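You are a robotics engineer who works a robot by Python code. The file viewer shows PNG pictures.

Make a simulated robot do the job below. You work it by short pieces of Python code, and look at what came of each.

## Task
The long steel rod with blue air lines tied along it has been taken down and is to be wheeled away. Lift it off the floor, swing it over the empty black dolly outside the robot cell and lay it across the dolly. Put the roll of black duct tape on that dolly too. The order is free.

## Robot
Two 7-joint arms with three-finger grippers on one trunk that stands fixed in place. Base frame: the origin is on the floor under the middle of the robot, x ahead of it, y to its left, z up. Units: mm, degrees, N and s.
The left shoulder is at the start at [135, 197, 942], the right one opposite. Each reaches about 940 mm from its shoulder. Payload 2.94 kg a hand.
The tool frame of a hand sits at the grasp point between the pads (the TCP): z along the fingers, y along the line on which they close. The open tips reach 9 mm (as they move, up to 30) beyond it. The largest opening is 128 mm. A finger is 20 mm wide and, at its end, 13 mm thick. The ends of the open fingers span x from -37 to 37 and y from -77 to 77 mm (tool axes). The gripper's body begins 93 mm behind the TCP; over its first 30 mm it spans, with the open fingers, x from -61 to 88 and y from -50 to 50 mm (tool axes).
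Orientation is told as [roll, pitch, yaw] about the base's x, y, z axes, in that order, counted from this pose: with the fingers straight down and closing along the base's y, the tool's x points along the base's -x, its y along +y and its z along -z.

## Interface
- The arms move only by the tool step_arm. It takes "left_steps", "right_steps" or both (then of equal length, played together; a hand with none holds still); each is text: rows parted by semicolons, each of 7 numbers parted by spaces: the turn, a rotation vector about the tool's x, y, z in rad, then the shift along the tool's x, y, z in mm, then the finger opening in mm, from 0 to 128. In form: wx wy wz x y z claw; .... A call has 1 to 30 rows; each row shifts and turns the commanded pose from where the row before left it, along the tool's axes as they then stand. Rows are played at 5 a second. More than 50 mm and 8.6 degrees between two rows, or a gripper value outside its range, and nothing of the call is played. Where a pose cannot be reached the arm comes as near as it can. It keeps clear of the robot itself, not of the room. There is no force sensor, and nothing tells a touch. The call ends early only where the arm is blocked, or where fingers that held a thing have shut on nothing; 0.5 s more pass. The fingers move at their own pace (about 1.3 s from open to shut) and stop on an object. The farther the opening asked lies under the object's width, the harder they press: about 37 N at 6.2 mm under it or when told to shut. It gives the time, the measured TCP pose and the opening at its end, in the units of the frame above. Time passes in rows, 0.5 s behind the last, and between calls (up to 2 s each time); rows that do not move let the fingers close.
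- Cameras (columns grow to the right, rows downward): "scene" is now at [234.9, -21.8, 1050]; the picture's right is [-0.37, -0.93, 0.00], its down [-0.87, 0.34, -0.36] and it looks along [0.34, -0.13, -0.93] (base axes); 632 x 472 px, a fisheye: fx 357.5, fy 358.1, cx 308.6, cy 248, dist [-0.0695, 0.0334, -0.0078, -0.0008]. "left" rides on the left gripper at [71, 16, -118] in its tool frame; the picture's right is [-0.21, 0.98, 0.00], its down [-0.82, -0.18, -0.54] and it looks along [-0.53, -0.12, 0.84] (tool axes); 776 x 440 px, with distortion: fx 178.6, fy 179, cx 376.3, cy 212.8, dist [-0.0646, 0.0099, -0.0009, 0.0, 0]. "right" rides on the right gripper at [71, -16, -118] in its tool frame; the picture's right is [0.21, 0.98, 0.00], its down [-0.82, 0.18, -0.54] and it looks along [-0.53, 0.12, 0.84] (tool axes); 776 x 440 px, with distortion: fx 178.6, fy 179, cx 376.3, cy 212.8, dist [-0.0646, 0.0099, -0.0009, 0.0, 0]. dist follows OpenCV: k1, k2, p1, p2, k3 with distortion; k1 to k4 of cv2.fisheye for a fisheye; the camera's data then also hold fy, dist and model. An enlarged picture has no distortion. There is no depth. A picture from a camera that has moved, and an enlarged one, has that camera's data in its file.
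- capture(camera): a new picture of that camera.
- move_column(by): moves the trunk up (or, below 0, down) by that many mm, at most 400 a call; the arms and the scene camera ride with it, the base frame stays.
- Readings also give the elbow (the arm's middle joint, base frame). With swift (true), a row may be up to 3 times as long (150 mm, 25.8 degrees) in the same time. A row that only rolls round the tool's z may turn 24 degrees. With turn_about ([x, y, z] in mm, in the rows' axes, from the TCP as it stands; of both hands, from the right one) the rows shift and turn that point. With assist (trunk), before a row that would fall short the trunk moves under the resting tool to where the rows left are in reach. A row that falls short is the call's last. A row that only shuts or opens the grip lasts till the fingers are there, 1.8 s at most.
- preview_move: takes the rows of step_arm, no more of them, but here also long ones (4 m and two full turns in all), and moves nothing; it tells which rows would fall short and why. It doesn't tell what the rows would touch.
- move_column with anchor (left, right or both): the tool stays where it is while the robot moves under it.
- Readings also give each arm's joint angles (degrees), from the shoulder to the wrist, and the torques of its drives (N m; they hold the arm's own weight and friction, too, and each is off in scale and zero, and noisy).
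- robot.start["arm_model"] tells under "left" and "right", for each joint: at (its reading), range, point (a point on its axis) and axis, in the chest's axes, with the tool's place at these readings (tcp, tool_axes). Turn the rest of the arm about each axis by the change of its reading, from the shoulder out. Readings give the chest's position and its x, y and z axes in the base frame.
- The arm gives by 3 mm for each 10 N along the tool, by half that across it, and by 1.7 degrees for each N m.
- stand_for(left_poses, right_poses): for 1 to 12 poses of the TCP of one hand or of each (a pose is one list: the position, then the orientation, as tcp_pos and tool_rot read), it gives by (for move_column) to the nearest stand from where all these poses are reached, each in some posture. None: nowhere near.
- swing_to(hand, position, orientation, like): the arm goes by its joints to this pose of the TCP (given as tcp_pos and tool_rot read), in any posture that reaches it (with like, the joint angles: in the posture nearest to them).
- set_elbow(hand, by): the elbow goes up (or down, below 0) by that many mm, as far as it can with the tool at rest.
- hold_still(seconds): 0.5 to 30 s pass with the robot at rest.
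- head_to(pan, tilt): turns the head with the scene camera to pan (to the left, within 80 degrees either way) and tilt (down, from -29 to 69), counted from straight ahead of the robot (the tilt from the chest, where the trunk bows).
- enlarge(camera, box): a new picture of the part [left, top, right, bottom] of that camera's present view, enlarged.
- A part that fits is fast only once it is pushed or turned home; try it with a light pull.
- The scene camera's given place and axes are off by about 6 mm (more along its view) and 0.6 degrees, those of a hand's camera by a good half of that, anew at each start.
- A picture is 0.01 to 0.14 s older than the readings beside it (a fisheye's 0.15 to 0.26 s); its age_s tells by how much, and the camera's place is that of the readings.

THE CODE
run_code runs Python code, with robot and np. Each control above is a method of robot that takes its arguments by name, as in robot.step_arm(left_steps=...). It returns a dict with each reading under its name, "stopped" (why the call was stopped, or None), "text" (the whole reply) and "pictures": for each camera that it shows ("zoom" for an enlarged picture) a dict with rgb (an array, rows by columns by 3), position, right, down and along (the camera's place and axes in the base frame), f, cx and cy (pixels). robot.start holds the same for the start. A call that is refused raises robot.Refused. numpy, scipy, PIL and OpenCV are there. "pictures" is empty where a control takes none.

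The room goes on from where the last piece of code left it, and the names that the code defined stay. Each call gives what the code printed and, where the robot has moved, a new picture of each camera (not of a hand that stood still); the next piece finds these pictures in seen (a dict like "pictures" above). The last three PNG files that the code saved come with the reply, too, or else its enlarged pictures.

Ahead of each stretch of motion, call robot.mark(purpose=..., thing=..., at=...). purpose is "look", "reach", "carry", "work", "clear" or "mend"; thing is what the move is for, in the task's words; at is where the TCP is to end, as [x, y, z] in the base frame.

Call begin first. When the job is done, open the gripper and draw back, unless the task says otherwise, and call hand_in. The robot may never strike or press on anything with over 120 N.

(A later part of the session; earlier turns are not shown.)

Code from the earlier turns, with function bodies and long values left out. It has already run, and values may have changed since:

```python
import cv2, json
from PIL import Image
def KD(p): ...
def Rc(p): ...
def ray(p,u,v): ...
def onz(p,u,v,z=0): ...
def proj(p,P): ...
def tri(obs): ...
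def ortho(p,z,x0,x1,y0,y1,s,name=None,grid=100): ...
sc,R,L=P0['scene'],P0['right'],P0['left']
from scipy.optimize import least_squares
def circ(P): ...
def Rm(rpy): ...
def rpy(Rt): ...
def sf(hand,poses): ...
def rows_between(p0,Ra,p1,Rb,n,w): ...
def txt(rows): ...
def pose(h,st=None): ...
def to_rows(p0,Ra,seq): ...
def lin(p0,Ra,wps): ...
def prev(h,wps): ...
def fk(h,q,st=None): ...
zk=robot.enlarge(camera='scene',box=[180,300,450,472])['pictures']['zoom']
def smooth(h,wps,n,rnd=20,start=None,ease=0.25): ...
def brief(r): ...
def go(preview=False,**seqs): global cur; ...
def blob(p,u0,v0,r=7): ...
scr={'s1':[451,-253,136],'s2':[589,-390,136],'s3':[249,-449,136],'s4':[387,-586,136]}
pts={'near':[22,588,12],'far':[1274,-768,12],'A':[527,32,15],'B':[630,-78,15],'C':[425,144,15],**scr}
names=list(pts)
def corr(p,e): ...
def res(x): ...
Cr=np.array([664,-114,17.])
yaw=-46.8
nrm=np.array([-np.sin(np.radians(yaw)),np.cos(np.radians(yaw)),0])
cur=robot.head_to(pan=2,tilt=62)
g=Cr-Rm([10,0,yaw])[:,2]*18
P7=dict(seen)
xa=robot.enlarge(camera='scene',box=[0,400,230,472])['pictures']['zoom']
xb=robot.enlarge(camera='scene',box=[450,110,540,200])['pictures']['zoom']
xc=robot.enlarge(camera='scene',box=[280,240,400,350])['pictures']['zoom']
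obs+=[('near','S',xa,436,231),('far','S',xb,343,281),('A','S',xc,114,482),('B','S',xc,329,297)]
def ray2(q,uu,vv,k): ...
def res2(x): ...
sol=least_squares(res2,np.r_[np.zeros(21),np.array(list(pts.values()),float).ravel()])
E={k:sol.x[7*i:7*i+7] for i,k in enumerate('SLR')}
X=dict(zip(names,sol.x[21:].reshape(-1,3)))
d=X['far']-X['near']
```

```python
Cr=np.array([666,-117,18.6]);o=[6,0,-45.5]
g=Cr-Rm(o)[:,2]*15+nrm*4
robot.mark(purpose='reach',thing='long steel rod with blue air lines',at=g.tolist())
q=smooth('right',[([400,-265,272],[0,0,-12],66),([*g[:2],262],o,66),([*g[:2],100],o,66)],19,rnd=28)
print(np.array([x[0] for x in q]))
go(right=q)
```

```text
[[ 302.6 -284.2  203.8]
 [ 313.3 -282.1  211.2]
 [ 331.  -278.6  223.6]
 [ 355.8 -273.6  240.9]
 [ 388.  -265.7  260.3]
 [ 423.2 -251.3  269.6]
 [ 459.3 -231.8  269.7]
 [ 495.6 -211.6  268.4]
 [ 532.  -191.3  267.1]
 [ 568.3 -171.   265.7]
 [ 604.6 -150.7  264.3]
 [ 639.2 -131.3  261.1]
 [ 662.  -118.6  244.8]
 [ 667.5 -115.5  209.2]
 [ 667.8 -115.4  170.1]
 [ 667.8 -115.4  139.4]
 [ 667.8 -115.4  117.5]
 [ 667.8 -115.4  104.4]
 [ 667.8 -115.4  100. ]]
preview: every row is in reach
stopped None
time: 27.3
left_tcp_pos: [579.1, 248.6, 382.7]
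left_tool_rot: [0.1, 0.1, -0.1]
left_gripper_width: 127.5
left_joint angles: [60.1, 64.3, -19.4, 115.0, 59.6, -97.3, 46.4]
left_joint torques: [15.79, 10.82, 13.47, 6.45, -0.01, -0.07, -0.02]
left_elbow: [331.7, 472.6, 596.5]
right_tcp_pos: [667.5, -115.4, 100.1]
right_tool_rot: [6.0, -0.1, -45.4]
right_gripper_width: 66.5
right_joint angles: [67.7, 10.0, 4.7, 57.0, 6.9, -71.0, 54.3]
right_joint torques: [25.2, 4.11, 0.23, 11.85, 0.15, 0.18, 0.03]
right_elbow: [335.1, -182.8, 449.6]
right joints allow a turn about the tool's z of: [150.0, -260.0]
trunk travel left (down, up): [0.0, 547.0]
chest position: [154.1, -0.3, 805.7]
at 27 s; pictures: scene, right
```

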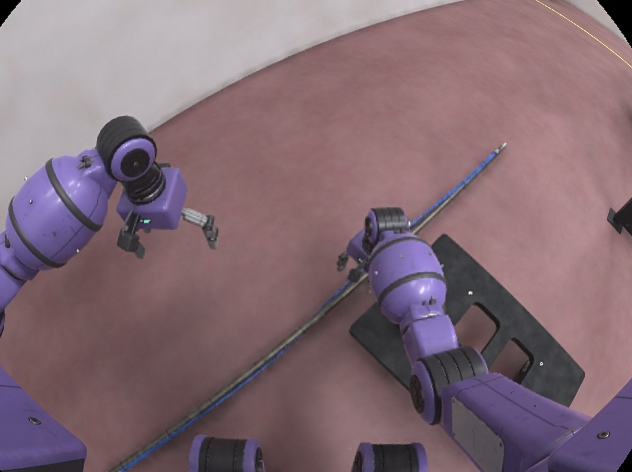

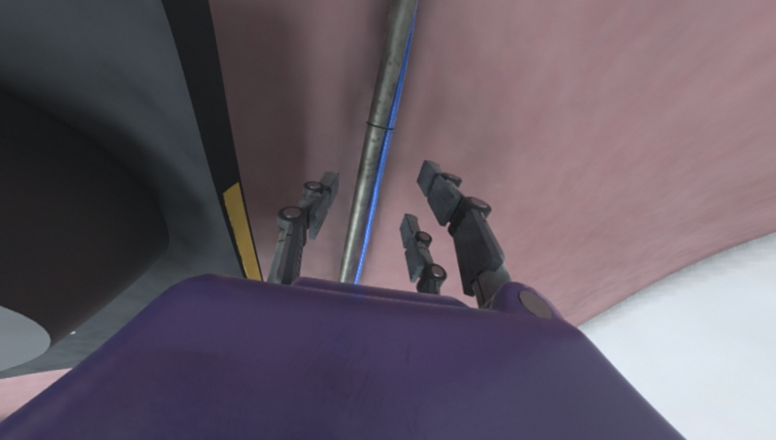

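```python
P8=dict(seen)
wa=robot.enlarge(camera='right',box=[290,80,470,300])['pictures']['zoom']
wb=robot.enlarge(camera='left',box=[205,130,320,240])['pictures']['zoom']
im=ortho(corr(wa,E['R'][:6]),18.6,580,750,-200,-30,0.25,grid=20)
for sx in(-37,-17,17,37):
    P=g+Rm(o)@[sx,33,15];cv2.circle(im,(int((-30-P[1])/.25),int((750-P[0])/.25)),4,(0,255,0),-1)
for sx,sy in((-10,-33),(10,-33),(0,0)):
    P=g+Rm(o)@[sx,sy,15];cv2.circle(im,(int((-30-P[1])/.25),int((750-P[0])/.25)),4,(0,255,0),-1)
Image.fromarray(im).save('t.png');Image.fromarray(wa['rgb']).save('wa.png')
p0,Ra=pose('right');im=wb['rgb'].copy()
for zz,col in((20,(255,0,0)),(30,(0,255,0))):
  for sx,sy in((-37,33),(-17,33),(17,33),(37,33),(-10,-33),(10,-33)):
    uv=proj(corr(wb,E['L'][:6]),p0+Ra@[sx,sy,zz])[0];cv2.circle(im,tuple(int(v) for v in uv),2,col,-1)
Image.fromarray(im).resize((1552,886)).save('wb.png')
```

```text
at 27 s; pictures: t.png, wa.png, wb.png
```

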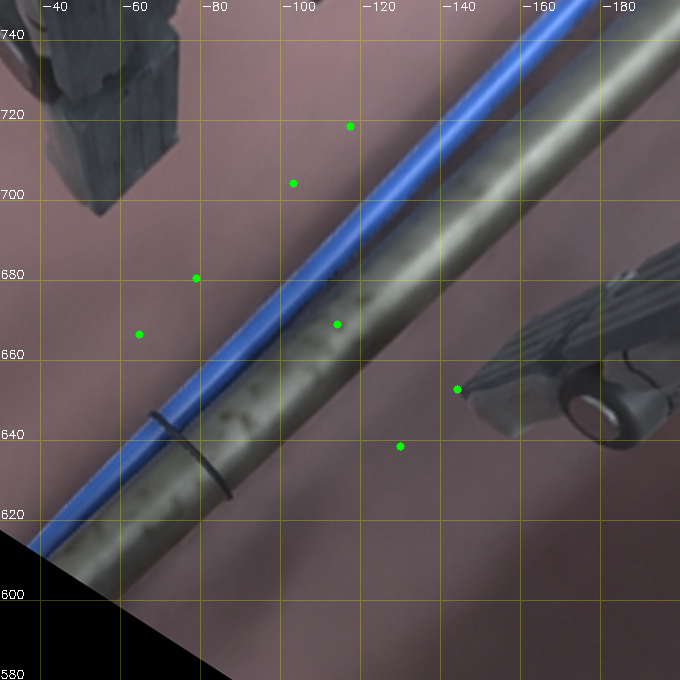

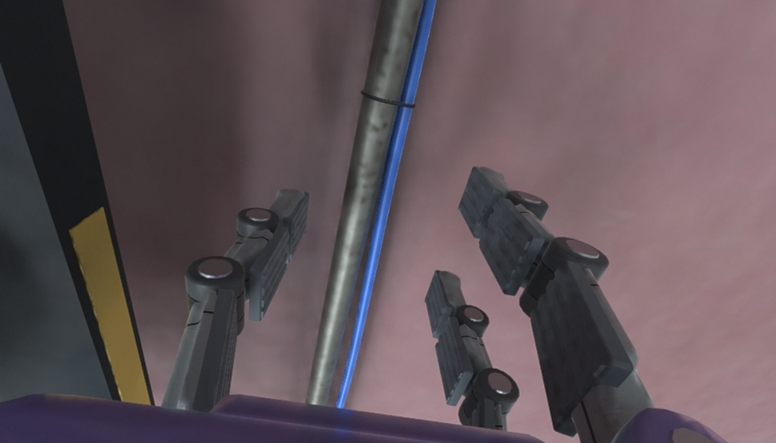

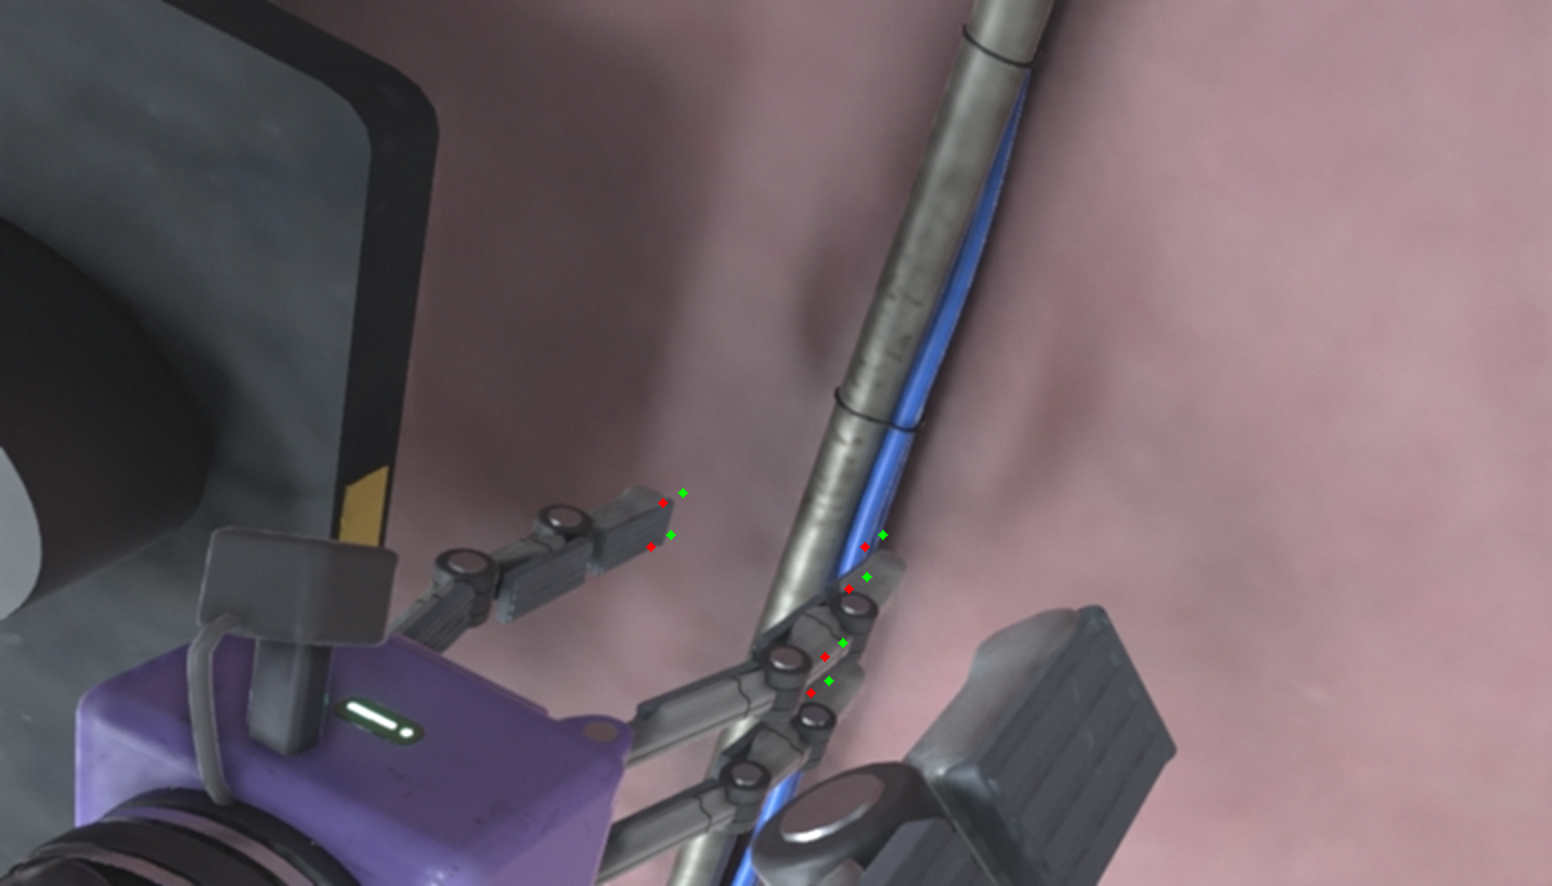

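```python
o=[6,0,-44.8];g=Cr-Rm(o)[:,2]*15+nrm*5;g[2]=34
robot.mark(purpose='reach',thing='long steel rod with blue air lines',at=g.tolist())
if go(right=smooth('right',[(g,o,66)],6)):
    pre=cur
    im=ortho(corr(robot.capture(camera='right')['pictures']['right'],E['R'][:6]),18.6,580,750,-200,-30,0.25,'t0.png',grid=20)
    c=im[int((750-676)/.25)-25:int((750-676)/.25)+25,int((-30+102)/.25)-25:int((-30+102)/.25)+25].astype(int)
    blue=(c[...,2]>c[...,0]+35).mean();print('blue share',blue)
    if blue>0.1:
        cur=robot.step_arm(right_steps='0 0 0 0 0 0 0');brief(cur)
        wa=robot.enlarge(camera='right',box=[290,80,470,300])['pictures']['zoom'];Image.fromarray(wa['rgb']).save('wa.png')
        wb=robot.enlarge(camera='left',box=[205,130,320,240])['pictures']['zoom'];Image.fromarray(wb['rgb']).save('wb.png')
```

```text
preview: every row is in reach
stopped None
time: 29.0
left_tcp_pos: [579.2, 248.6, 382.7]
left_tool_rot: [0.1, 0.1, -0.1]
left_gripper_width: 127.5
left_joint angles: [60.1, 64.3, -19.4, 115.0, 59.6, -97.3, 46.4]
left_joint torques: [15.63, 10.95, 13.42, 6.47, -0.02, -0.04, -0.02]
left_elbow: [331.7, 472.6, 596.5]
right_tcp_pos: [668.3, -115.1, 33.4]
right_tool_rot: [6.0, -0.1, -44.8]
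right_gripper_width: 66.5
right_joint angles: [76.6, 10.5, 5.6, 29.8, 8.1, -52.8, 51.5]
right_joint torques: [27.23, 5.66, 0.0, 9.75, 0.1, 0.08, 0.06]
right_elbow: [386.8, -170.6, 475.1]
right joints allow a turn about the tool's z of: [130.0, -240.0]
trunk travel left (down, up): [0.0, 547.0]
chest position: [154.0, -0.3, 805.7]
blue share 0.56
stopped None
time: 29.9
left_tcp_pos: [579.1, 248.6, 382.6]
left_tool_rot: [0.1, 0.2, -0.1]
left_gripper_width: 127.5
left_joint angles: [60.1, 64.3, -19.4, 115.0, 59.6, -97.3, 46.4]
left_joint torques: [16.16, 10.68, 13.24, 6.76, -0.08, -0.09, -0.01]
left_elbow: [331.7, 472.6, 596.5]
right_tcp_pos: [668.7, -114.6, 33.6]
right_tool_rot: [6.0, 0.0, -44.3]
right_gripper_width: 30.9
right_joint angles: [76.6, 10.5, 5.5, 29.8, 8.2, -52.7, 50.9]
right_joint torques: [25.45, 7.59, 0.05, 8.81, 0.24, -0.12, 0.28]
right_elbow: [386.8, -170.6, 475.1]
right joints allow a turn about the tool's z of: [130.0, -240.0]
trunk travel left (down, up): [0.0, 547.0]
chest position: [154.1, -0.3, 805.7]
at 30 s; pictures: scene, right, t0.png, wa.png, wb.png
```

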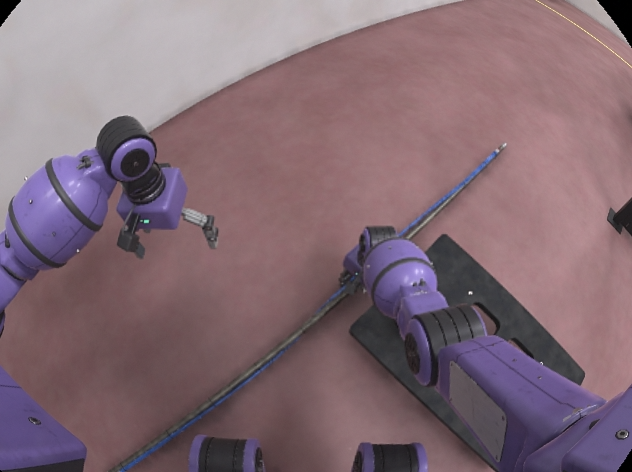

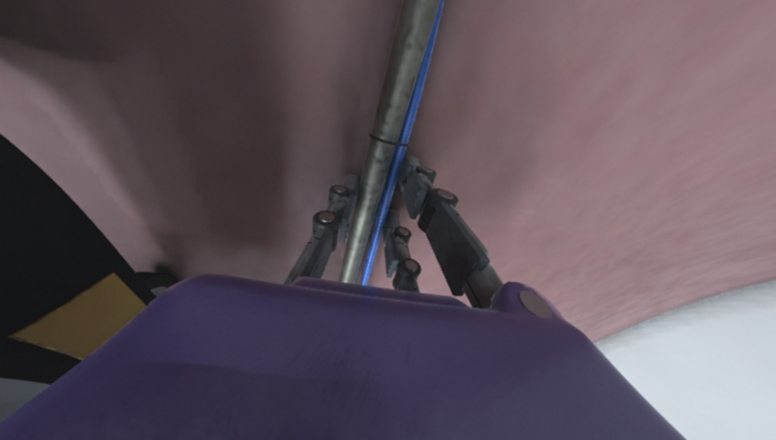

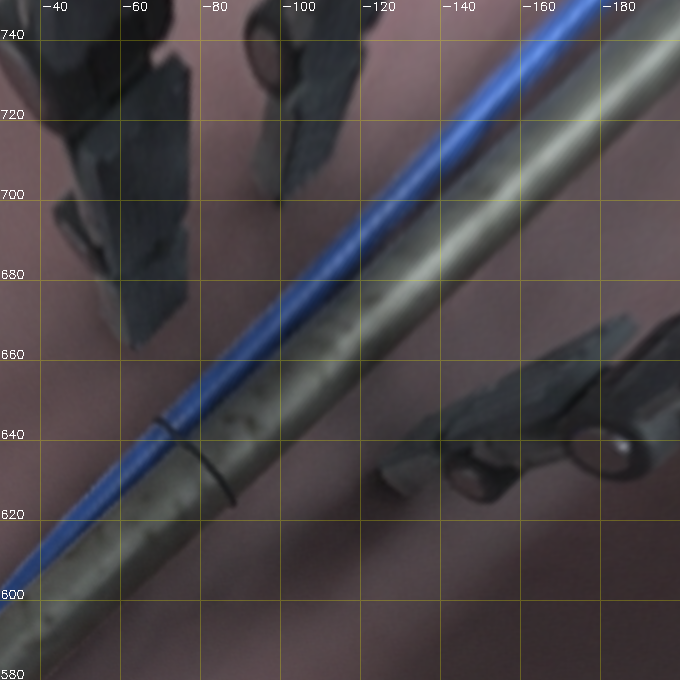

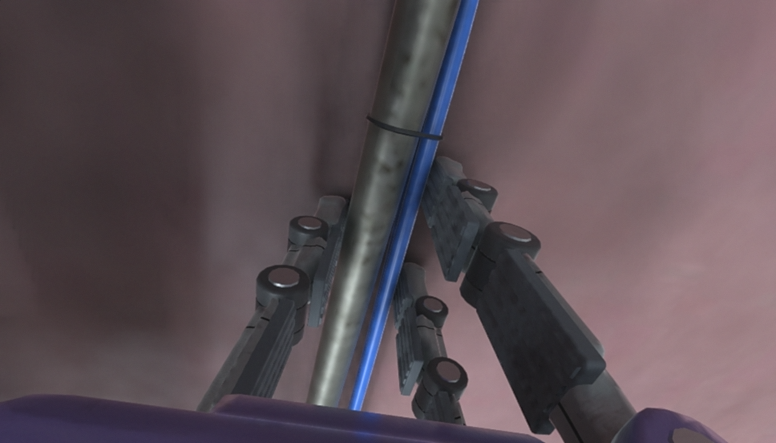

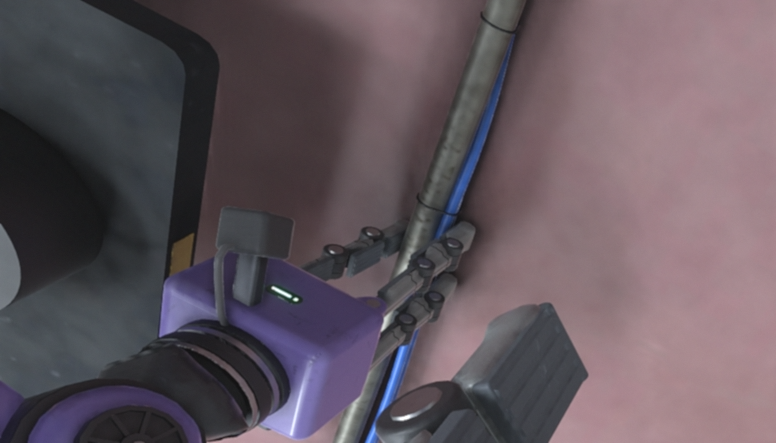

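```python
P9=dict(seen);st9=cur
robot.mark(purpose='carry',thing='long steel rod with blue air lines',at=[460,-378,170])
go(right=smooth('right',[(g+[0,0,70],o,0)],9,start=(g,Rm(o)),ease=0.5))
wa2=robot.enlarge(camera='right',box=[290,80,470,300])['pictures']['zoom']
xa2=robot.enlarge(camera='scene',box=[0,400,230,472])['pictures']['zoom']
xb2=robot.enlarge(camera='scene',box=[450,90,560,200])['pictures']['zoom']
p9,R9=pose('right',st9)
loc={k:R9.T@(X[k]-p9) for k in('near','far','A','B','C')}
def rodpt(k,st=None):
    p,Rr=pose('right',st);return p+Rr@loc[k]
def projc(p,P,c):
    q=corr(p,E[c][:6]);d=Rc(q).T@(P-q['position']);r_=np.hypot(*d[:2]);th=np.arctan2(r_,d[2])/(1+E[c][6]/100)
    return proj(q,q['position']+Rc(q)@np.array([d[0]/r_*np.sin(th),d[1]/r_*np.sin(th),np.cos(th)])*1000)[0]
print(rodpt('near'),projc(xa2,rodpt('near'),'S'),rodpt('far'),projc(xb2,rodpt('far'),'S'))
```

```text
preview: every row is in reach
stopped None
time: 32.0
left_tcp_pos: [580.1, 248.7, 382.0]
left_tool_rot: [0.1, 0.2, -0.1]
left_gripper_width: 127.5
left_joint angles: [60.1, 64.3, -19.4, 115.0, 59.6, -97.3, 46.4]
left_joint torques: [16.45, 10.76, 13.1, 6.74, -0.09, -0.11, 0.01]
left_elbow: [331.7, 472.6, 596.5]
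right_tcp_pos: [667.5, -115.4, 103.6]
right_tool_rot: [6.2, -0.1, -45.3]
right_gripper_width: 30.9
right_joint angles: [67.0, 9.8, 4.9, 58.7, 6.5, -71.8, 54.2]
right_joint torques: [35.93, 5.43, 0.37, 19.54, 0.32, 0.41, 0.02]
right_elbow: [330.6, -182.9, 447.6]
right joints allow a turn about the tool's z of: [150.0, -260.0]
trunk travel left (down, up): [0.0, 547.0]
chest position: [153.2, -1.0, 804.6]
[ 42.  563.8  94.9] [404.7 235.4] [1288.9 -802.1   82.3] [310.7 308.1]
at 32 s; pictures: scene, right, 424_zoom.png, 425_zoom.png, 426_zoom.png
```

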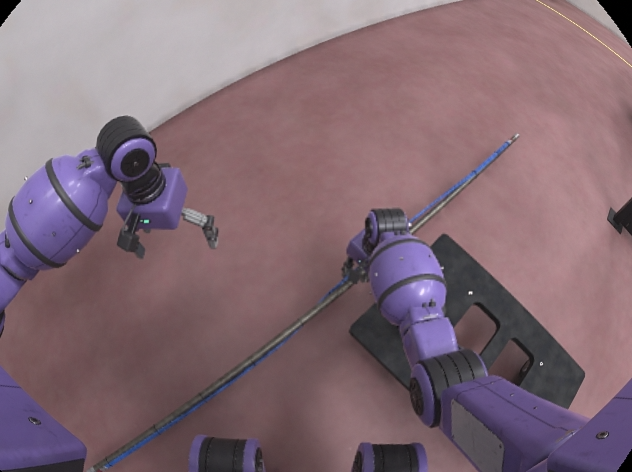

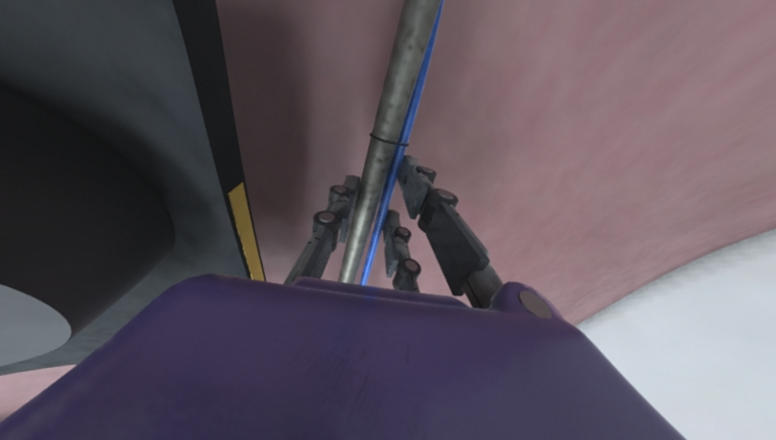

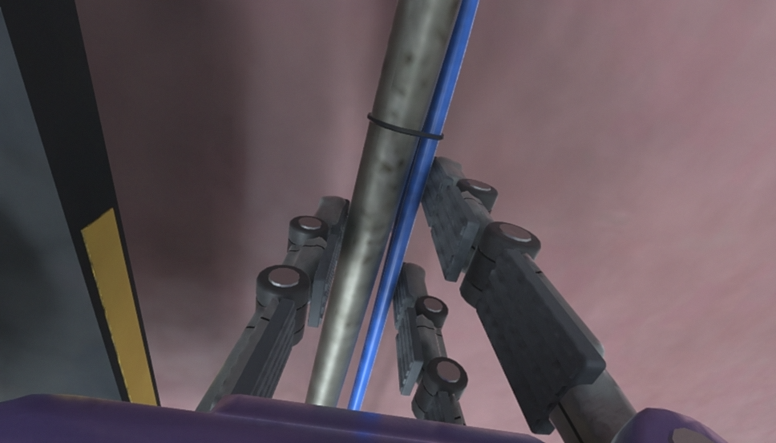

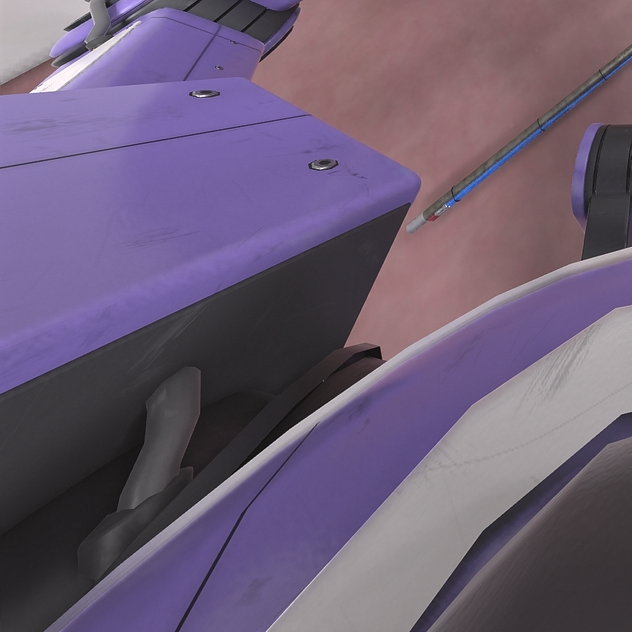

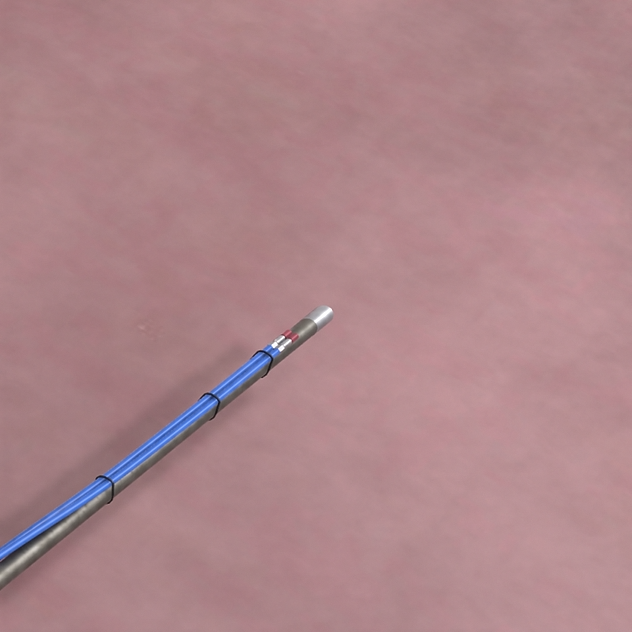

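```python
zk2=robot.enlarge(camera='scene',box=[170,440,450,472])['pictures']['zoom'];print(zk2['position'],zk['position'])
Image.fromarray(zk2['rgb']).resize((1264,1264),Image.LANCZOS).save('k2.png')
Image.fromarray(zk['rgb']).resize((1264,1264),Image.LANCZOS).save('k1.png')
a=Image.fromarray(sc['rgb'][340:472,230:420]).resize((1140,792),Image.LANCZOS)
b=Image.fromarray(R['rgb'][0:80,586:776]).resize((1140,480),Image.LANCZOS)
Image.fromarray(np.vstack([np.array(a),np.array(b)])).save('k0.png')
```

```text
[300.7   2.3 893.3] [286.3 -21.8 885.9]
at 32 s; pictures: k2.png, k1.png, k0.png
```

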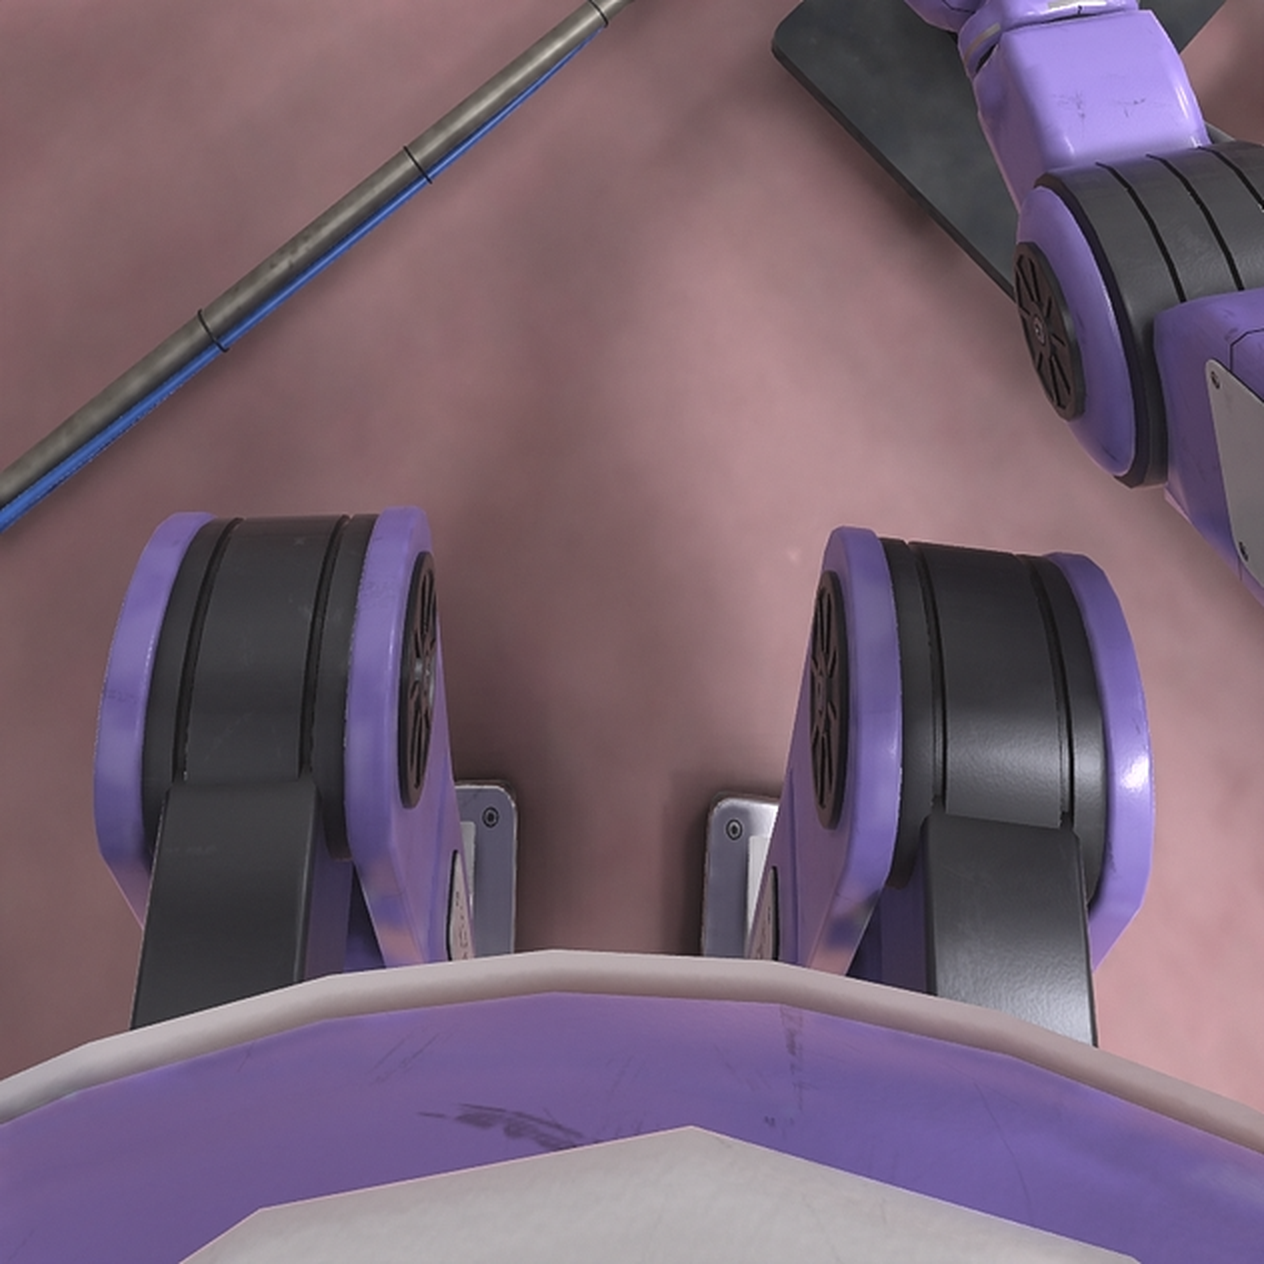

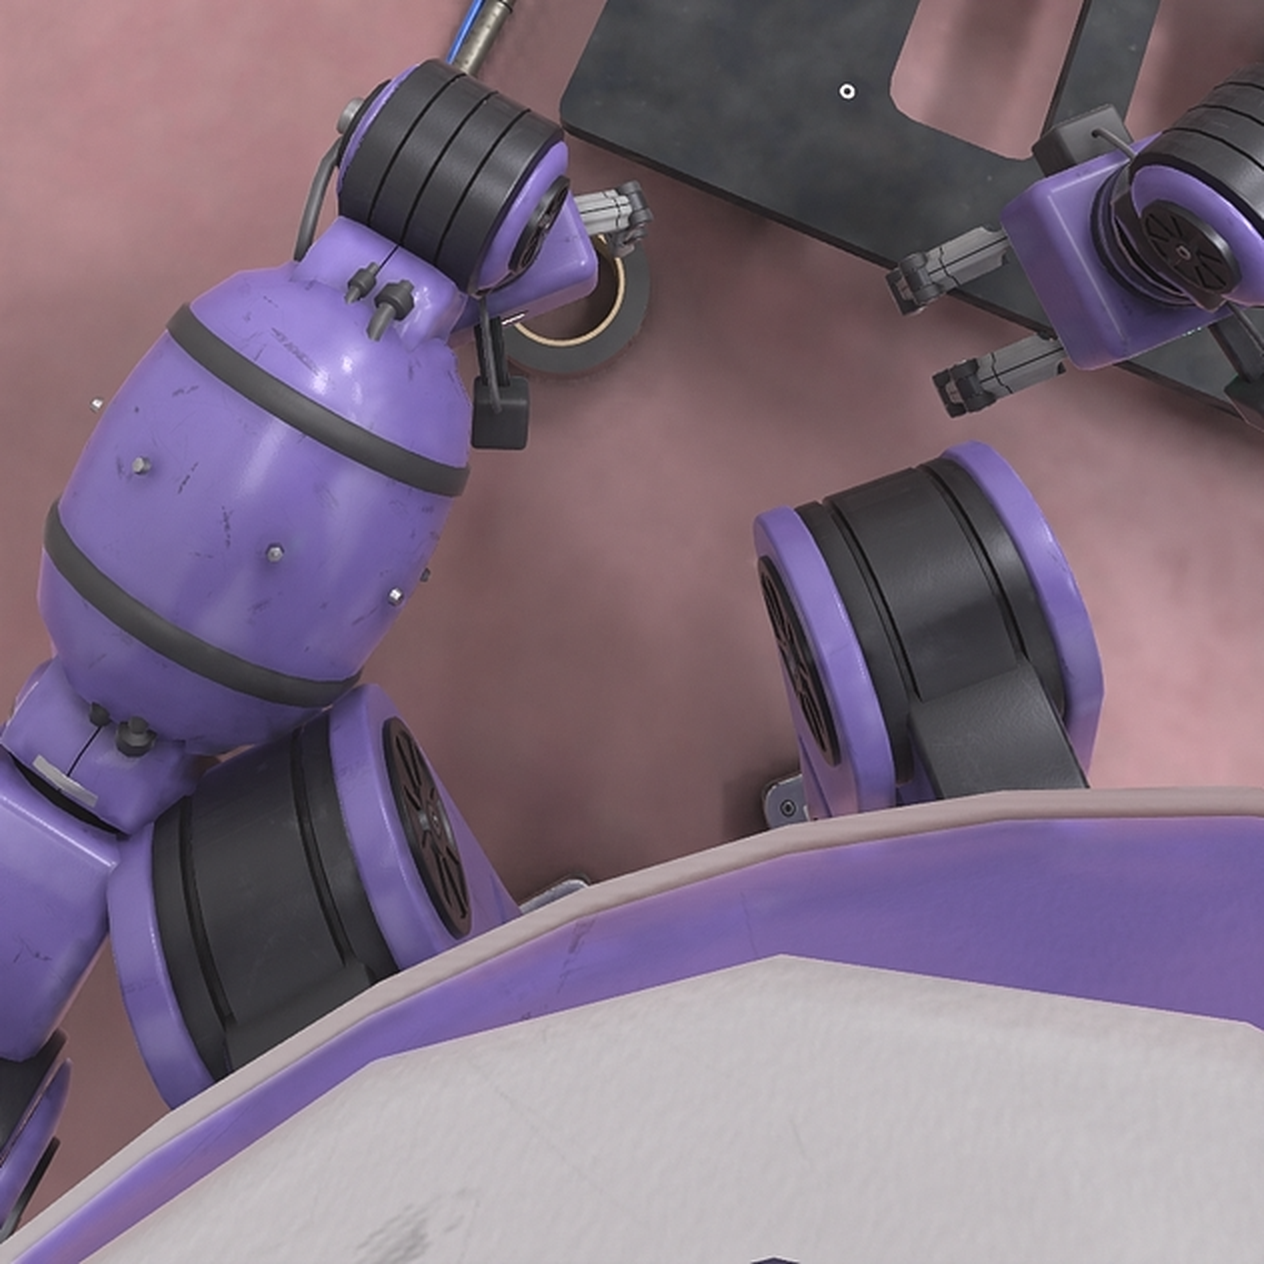

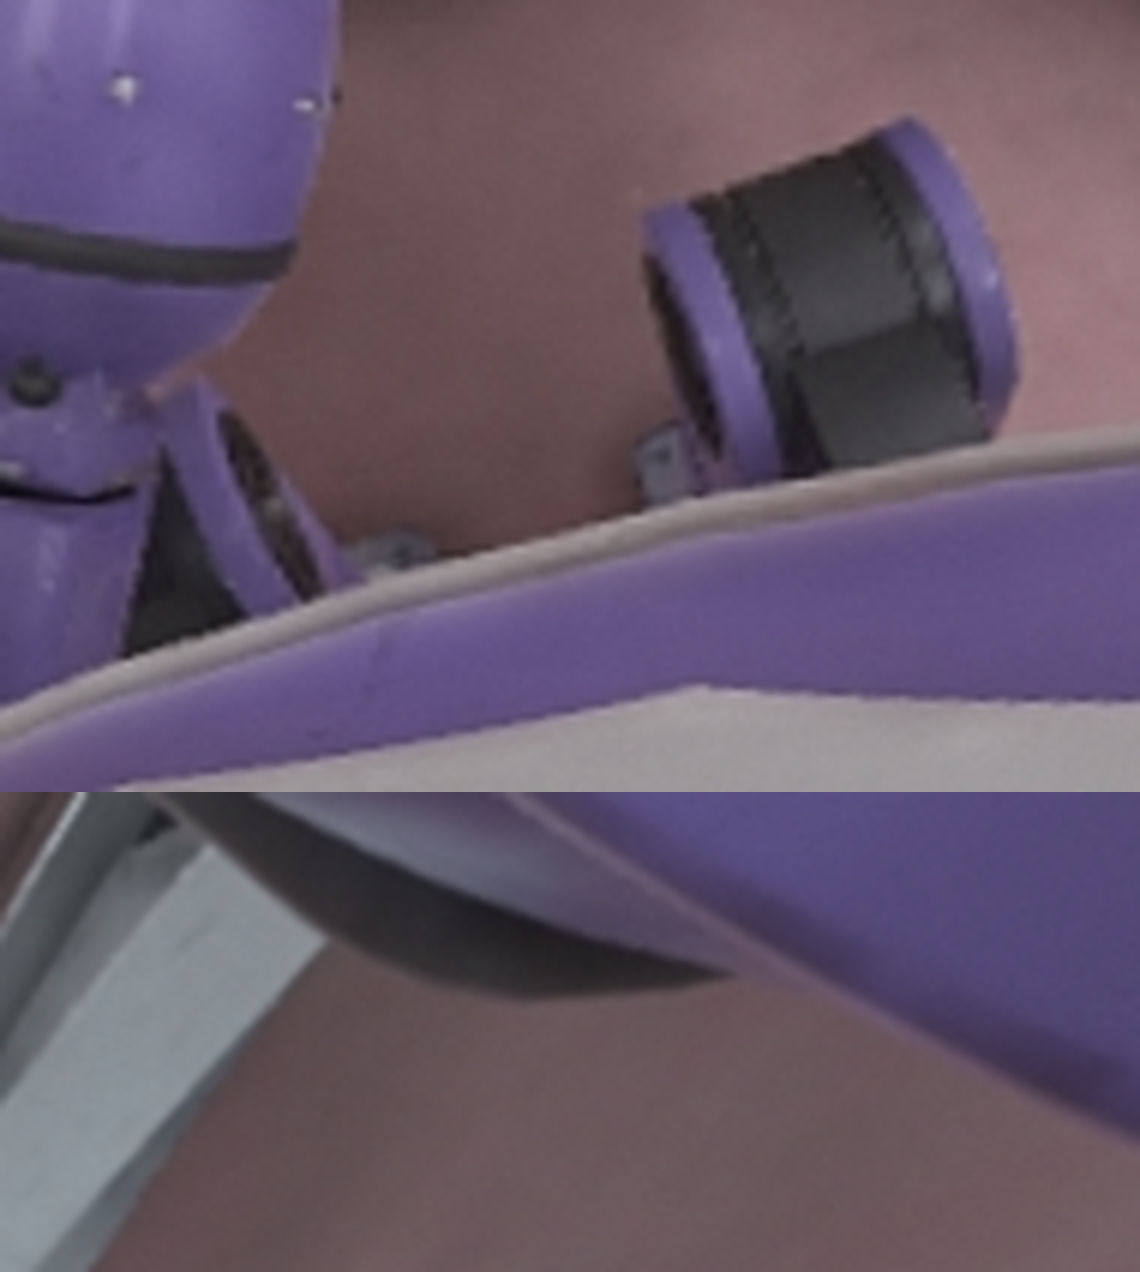

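```python
for cc in (False,True):
    a,b=(corr(zk,E['S'][:6]),corr(zk2,E['S'][:6])) if cc else (zk,zk2)
    k=E['S'][6] if cc else 0
    def t2(u1,v1,u2,v2):
        A=np.zeros((3,3));bb=np.zeros(3)
        for p,uu,vv in((a,u1/2,v1/2),(b,u2/2,v2/2)):
            d=ray2(p,uu,vv,k);Mx=np.eye(3)-np.outer(d,d);A+=Mx;bb+=Mx@p['position']
        return np.linalg.solve(A,bb)
    print('hubL',t2(433,822,424,680),'hubR',t2(795,660,823,700),'footscrew',t2(787,807,733,829),'thighR',t2(1024,656,1074,828),'dolly',t2(561,112,772,40))
```

```text
hubL [213.   70.5 346.4] hubR [213.5 -70.4 353.9] footscrew [ 99.6 -64.9  14.4] thighR [ 200.1 -129.   437.7] dolly [500.4 -81.8 144.5]
hubL [215.3  63.1 413.9] hubR [215.8 -64.2 421.2] footscrew [114.  -58.7 123.8] thighR [ 203.5 -117.2  495.9] dolly [472.7 -73.8 241.9]
at 32 s; pictures: none, as the robot has not moved
```

```python
D=np.mean([X[k] for k in scr],0);es=(X['s1']+X['s2']-X['s3']-X['s4']);es[2]=0;es/=np.linalg.norm(es);et=np.array([es[1],-es[0],0])
F=D+68*es+35*et;F[2]=0;of=[6,1.1,-63]
print(D,es*100,F)
st=(g+[0,0,70],Rm(o))
nf=np.array([np.sin(np.radians(65.5)),np.cos(np.radians(65.5)),0])
qc=smooth('right',[([664,-122,255],[6,0,-47.5],0),(F+nf*14+[0,0,250],[6,0.8,-63],0),(F+[0,0,186],of,0)],30,rnd=26,start=st,ease=0.25)
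def segd(P,a,b):
    d=b-a;t=np.clip(((P-a)@d)/(d@d),0,1);return np.linalg.norm(P-a-t[:,None]*d,axis=1)
for p,Rr,w in qc:
    a=p+Rr@loc['near'];b=p+Rr@loc['far'];P=a+np.linspace(0,1,400)[:,None]*(b-a)
    m=np.abs(P[:,1])<195;leg=segd(P[m][:,[0,2]],np.array([213,345.]),np.array([-40,100.])).min()-55-18
    tp=np.hypot(np.maximum(np.linalg.norm(P[:,:2]-[543,-240],axis=1)-58,0),np.maximum(P[:,2]-184,0)).min()-20
    dk=np.sqrt(np.maximum(np.abs((P-D)@es)-297,0)**2+np.maximum(np.abs((P-D)@et)-187,0)**2+np.maximum(np.abs(P[:,2]-125)-11,0)**2).min()-20
    print(p,round(rpy(Rr)[2],1),'leg %.0f tape %.0f deck %.0f'%(leg,tp,dk),a,b)
print(robot.preview_move(right_steps=txt(to_rows(*st,qc)))['text'])
```

```text
[ 421.7 -424.5  135.4] [71.2 70.2  0. ] [ 494.7 -401.7    0. ]
[ 668.5 -114.8  105.6] -44.8 leg 222 tape 95 deck 69 [ 37.4 559.3  98.4] [1295.5 -796.3   82.8]
[ 668.4 -115.   110.3] -44.9 leg 219 tape 95 deck 67 [ 38.3 560.  103.1] [1294.3 -797.5   87.5]
[ 668.1 -115.4  118.2] -45.1 leg 214 tape 94 deck 64 [ 39.7 561.1 110.9] [1292.4 -799.4   95.4]
[ 667.8 -115.9  129.2] -45.2 leg 206 tape 94 deck 62 [ 41.7 562.7 121.9] [1289.7 -802.1  106.4]
[ 667.4 -116.6  143.3] -45.5 leg 197 tape 93 deck 60 [ 44.3 564.8 136.1] [1286.3 -805.5  120.5]
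[ 666.8 -117.4  160.6] -45.8 leg 185 tape 92 deck 58 [ 47.4 567.3 153.4] [1282.  -809.7  137.8]
[ 666.2 -118.4  181. ] -46.2 leg 173 tape 91 deck 60 [ 51.2 570.3 173.8] [1276.9 -814.6  158.2]
[ 665.4 -119.8  204.4] -46.6 leg 159 tape 89 deck 68 [ 55.6 573.5 197.2] [1270.9 -820.5  181.6]
[ 663.9 -122.4  226.1] -47.1 leg 146 tape 90 deck 79 [ 59.8 576.  219. ] [1263.5 -828.1  203.3]
[ 660.  -129.1  242.8] -47.7 leg 133 tape 88 deck 86 [ 63.7 575.9 236. ] [1251.7 -841.4  219.7]
[ 652.4 -142.4  251.4] -48.6 leg 119 tape 79 deck 86 [ 67.1 571.8 245.2] [1233.1 -863.7  227.7]
[ 641.9 -160.6  253.8] -49.7 leg 107 tape 65 deck 82 [ 70.1 564.4 248.4] [1209.  -892.7  229.2]
[ 630.4 -180.8  253.9] -50.8 leg 94 tape 50 deck 80 [ 73.2 555.5 249.4] [1182.7 -924.1  228.3]
[ 618.7 -201.2  253.6] -52.0 leg 82 tape 39 deck 80 [ 76.5 546.2 250.1] [1155.8 -955.5  227. ]
[ 607.  -221.7  253.2] -53.1 leg 71 tape 34 deck 79 [ 80.  536.5 250.6] [1128.7 -986.7  225.7]
[ 595.3 -242.2  252.8] -54.3 leg 61 tape 34 deck 79 [ 83.8 526.5 251.2] [ 1101.4 -1017.6   224.3]
[ 583.5 -262.8  252.4] -55.5 leg 52 tape 33 deck 78 [ 87.7 516.2 251.8] [ 1073.8 -1048.2   223. ]
[ 571.8 -283.3  252.1] -56.6 leg 45 tape 33 deck 78 [ 91.9 505.6 252.4] [ 1046.1 -1078.4   221.7]
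[ 560.1 -303.8  251.7] -57.8 leg 37 tape 33 deck 77 [ 96.2 494.6 253. ] [ 1018.1 -1108.4   220.3]
[ 548.4 -324.3  251.3] -58.9 leg 29 tape 33 deck 77 [100.8 483.4 253.6] [  990.  -1137.9   219. ]
[ 536.7 -344.7  250.8] -60.1 leg 23 tape 33 deck 76 [105.5 471.8 254.1] [  961.8 -1167.1   217.5]
[ 525.3 -364.5  249.6] -61.2 leg 17 tape 35 deck 75 [110.  460.2 253.8] [  934.3 -1194.9   215.3]
[ 514.9 -381.4  244.8] -62.2 leg 15 tape 38 deck 70 [113.2 449.9 250.2] [  910.3 -1218.5   209.4]
[ 507.7 -391.6  235.1] -62.7 leg 19 tape 37 deck 60 [113.6 443.5 241.6] [  895.4 -1232.1   198.5]
[ 503.  -396.5  222.4] -62.9 leg 24 tape 35 deck 47 [112.1 440.  230.1] [  887.5 -1238.5   184.7]
[ 499.8 -398.9  210. ] -63.0 leg 29 tape 34 deck 35 [109.9 438.  218.6] [  883.2 -1241.4   171.3]
[ 497.5 -400.3  199.6] -63.0 leg 35 tape 35 deck 24 [108.  436.9 209.1] [  880.6 -1242.8   160.1]
[ 495.9 -401.1  192.1] -63.0 leg 39 tape 36 deck 17 [106.5 436.1 202.1] [  878.9 -1243.7   152. ]
[ 495.  -401.6  187.5] -63.0 leg 41 tape 37 deck 12 [105.6 435.6 197.9] [  877.9 -1244.1   147.1]
[ 494.7 -401.7  186. ] -63.0 leg 42 tape 38 deck 11 [105.3 435.5 196.5] [  877.5 -1244.3   145.5]
every row is in reach
at 32 s; pictures: scene
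```

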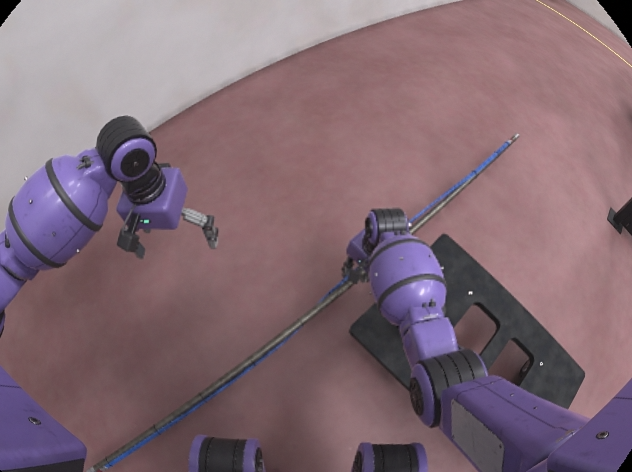

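```python
of=[6,1.1,-66]
qc=smooth('right',[([664,-122,252],[6,0,-49],0),(F+nf*30+[0,0,246],[6,0,-66],0),(F+[0,0,186],of,0)],30,rnd=26,start=st,ease=0.25)
out=[]
for p,Rr,w in qc:
    a=p+Rr@loc['near'];b=p+Rr@loc['far'];P=a+np.linspace(0,1,400)[:,None]*(b-a)
    m=np.abs(P[:,1])<195;leg=segd(P[m][:,[0,2]],np.array([213,345.]),np.array([-40,100.])).min()-55-18
    tp=np.hypot(np.maximum(np.linalg.norm(P[:,:2]-[543,-240],axis=1)-58,0),np.maximum(P[:,2]-184,0)).min()-20
    out.append([leg,tp])
out=np.array(out);print(out.T,a,b)
if out.min()>25:
    robot.mark(purpose='carry',thing='long steel rod with blue air lines',at=[float(F[0]),float(F[1]),165])
    rows=txt(to_rows(*st,qc));pv=robot.preview_move(right_steps=rows)['text'];print(pv)
    if 'fall short' not in pv:
        cur=robot.step_arm(right_steps=rows);brief(cur)
        wa3=robot.enlarge(camera='right',box=[290,80,470,300])['pictures']['zoom']
        wb3=robot.enlarge(camera='left',box=[0,0,230,260])['pictures']['zoom']
```

```text
[[222.1 219.1 214.3 207.5 201.  190.3 180.  166.7 155.5 147.3 134.6 124.2
  113.  105.   95.8  87.6  82.   75.6  71.4  66.2  63.1  60.6  59.2  59.8
   61.9  63.7  64.8  66.5  67.6  67.9]
 [ 95.1  94.8  94.4  93.7  92.9  91.9  90.7  89.1  88.7  86.9  78.6  64.7
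   49.8  37.9  31.4  30.3  29.8  29.4  29.1  28.8  28.4  27.2  24.7  21.6
   19.9  21.2  24.6  28.   30.1  30.7]] [149.7 454.7 196.5] [  832.9 -1263.2   145.5]
at 32 s; pictures: none, as the robot has not moved
```

```python
F=D+65*es+35*et;F[2]=0
qc=smooth('right',[([664,-122,252],[6,0,-49],0),(F+nf*12+[0,0,247],[6,0,-66],0),(F+[0,0,186],of,0)],30,rnd=26,start=st,ease=0.25)
out=[]
for p,Rr,w in qc:
    a=p+Rr@loc['near'];b=p+Rr@loc['far'];P=a+np.linspace(0,1,400)[:,None]*(b-a)
    m=np.abs(P[:,1])<195;leg=segd(P[m][:,[0,2]],np.array([213,345.]),np.array([-40,100.])).min()-55-18
    tp=np.hypot(np.maximum(np.linalg.norm(P[:,:2]-[543,-240],axis=1)-58,0),np.maximum(P[:,2]-184,0)).min()-20
    out.append([leg,tp])
out=np.array(out);print(out.min(0),a,b)
if out.min()>25:
    robot.mark(purpose='carry',thing='long steel rod with blue air lines',at=[float(F[0]),float(F[1]),165])
    rows=txt(to_rows(*st,qc));pv=robot.preview_move(right_steps=rows)['text'];print(pv)
    if 'fall short' not in pv:
        cur=robot.step_arm(right_steps=rows);brief(cur)
        wa3=robot.enlarge(camera='right',box=[290,80,470,300])['pictures']['zoom']
        wb3=robot.enlarge(camera='left',box=[0,0,230,260])['pictures']['zoom']
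```

```text
[44.1 29.5] [147.5 452.6 196.5] [  830.8 -1265.3   145.5]
every row is in reach
stopped None
time: 38.5
left_tcp_pos: [580.0, 248.5, 382.3]
left_tool_rot: [0.1, 0.2, -0.1]
left_gripper_width: 127.5
left_joint angles: [60.1, 64.3, -19.5, 114.9, 59.5, -97.3, 46.4]
left_joint torques: [16.09, 10.83, 13.22, 6.65, -0.09, -0.09, 0.02]
left_elbow: [331.7, 472.6, 596.5]
right_tcp_pos: [490.2, -401.7, 185.9]
right_tool_rot: [5.8, 1.0, -66.4]
right_gripper_width: 30.9
right_joint angles: [37.0, 18.5, 31.4, 96.7, 21.7, -89.3, 48.6]
right_joint torques: [12.7, 20.24, 4.79, 19.61, 0.52, 0.28, 0.08]
right_elbow: [149.3, -300.7, 433.6]
right joints allow a turn about the tool's z of: [60.0, -270.0]
trunk travel left (down, up): [0.0, 547.0]
chest position: [153.3, -0.4, 805.7]
at 39 s; pictures: scene, right, 433_zoom.png, 434_zoom.png
```

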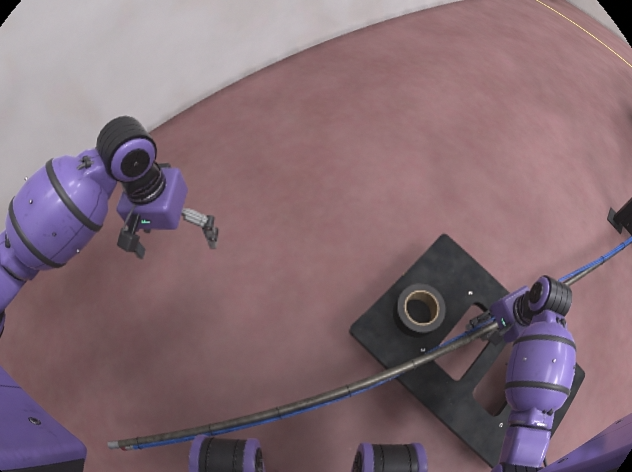

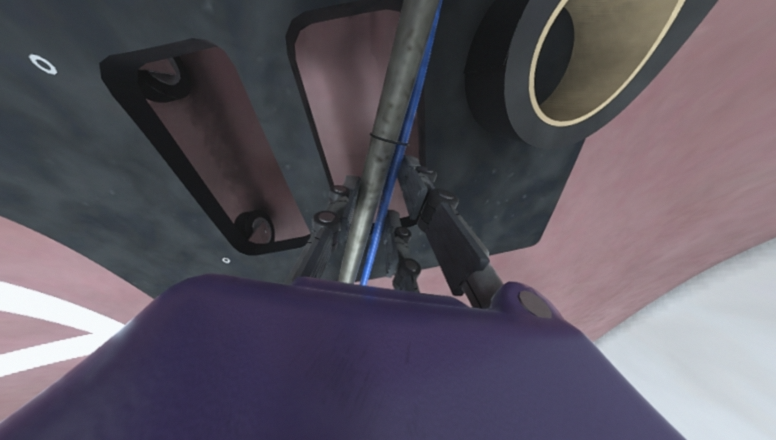

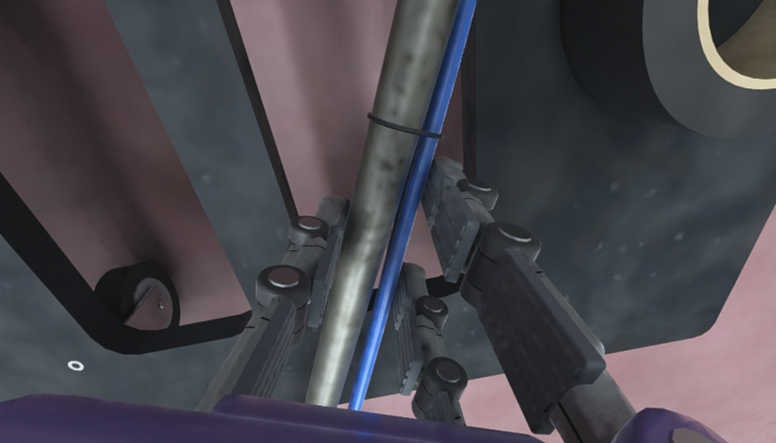

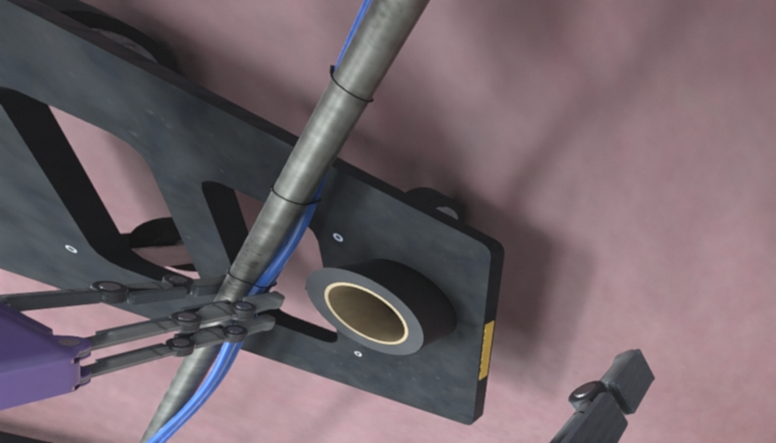

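```python
robot.mark(purpose='carry',thing='long steel rod with blue air lines',at=[float(F[0]),float(F[1]),165])
go(right=smooth('right',[(F+[0,0,164],of,0)],6,start=(F+[0,0,186],Rm(of)),ease=0.5))
wa4=robot.enlarge(camera='right',box=[290,80,470,300])['pictures']['zoom']
wb4=robot.enlarge(camera='left',box=[0,60,170,240])['pictures']['zoom']
```

```text
preview: every row is in reach
stopped None
time: 39.8
left_tcp_pos: [579.8, 248.6, 382.5]
left_tool_rot: [0.1, 0.2, -0.1]
left_gripper_width: 127.5
left_joint angles: [60.1, 64.3, -19.5, 114.9, 59.5, -97.3, 46.4]
left_joint torques: [16.19, 10.63, 13.03, 6.66, -0.09, -0.12, 0.01]
left_elbow: [331.7, 472.6, 596.5]
right_tcp_pos: [492.6, -403.9, 166.8]
right_tool_rot: [6.4, 2.2, -66.6]
right_gripper_width: 30.4
right_joint angles: [37.8, 18.7, 31.7, 92.4, 22.8, -86.7, 47.0]
right_joint torques: [12.88, 20.26, 4.2, 15.97, -0.14, 0.97, -0.01]
right_elbow: [153.7, -298.5, 434.6]
right joints allow a turn about the tool's z of: [60.0, -270.0]
trunk travel left (down, up): [0.0, 547.0]
chest position: [152.9, -0.1, 805.8]
at 40 s; pictures: scene, right, 438_zoom.png, 439_zoom.png
```

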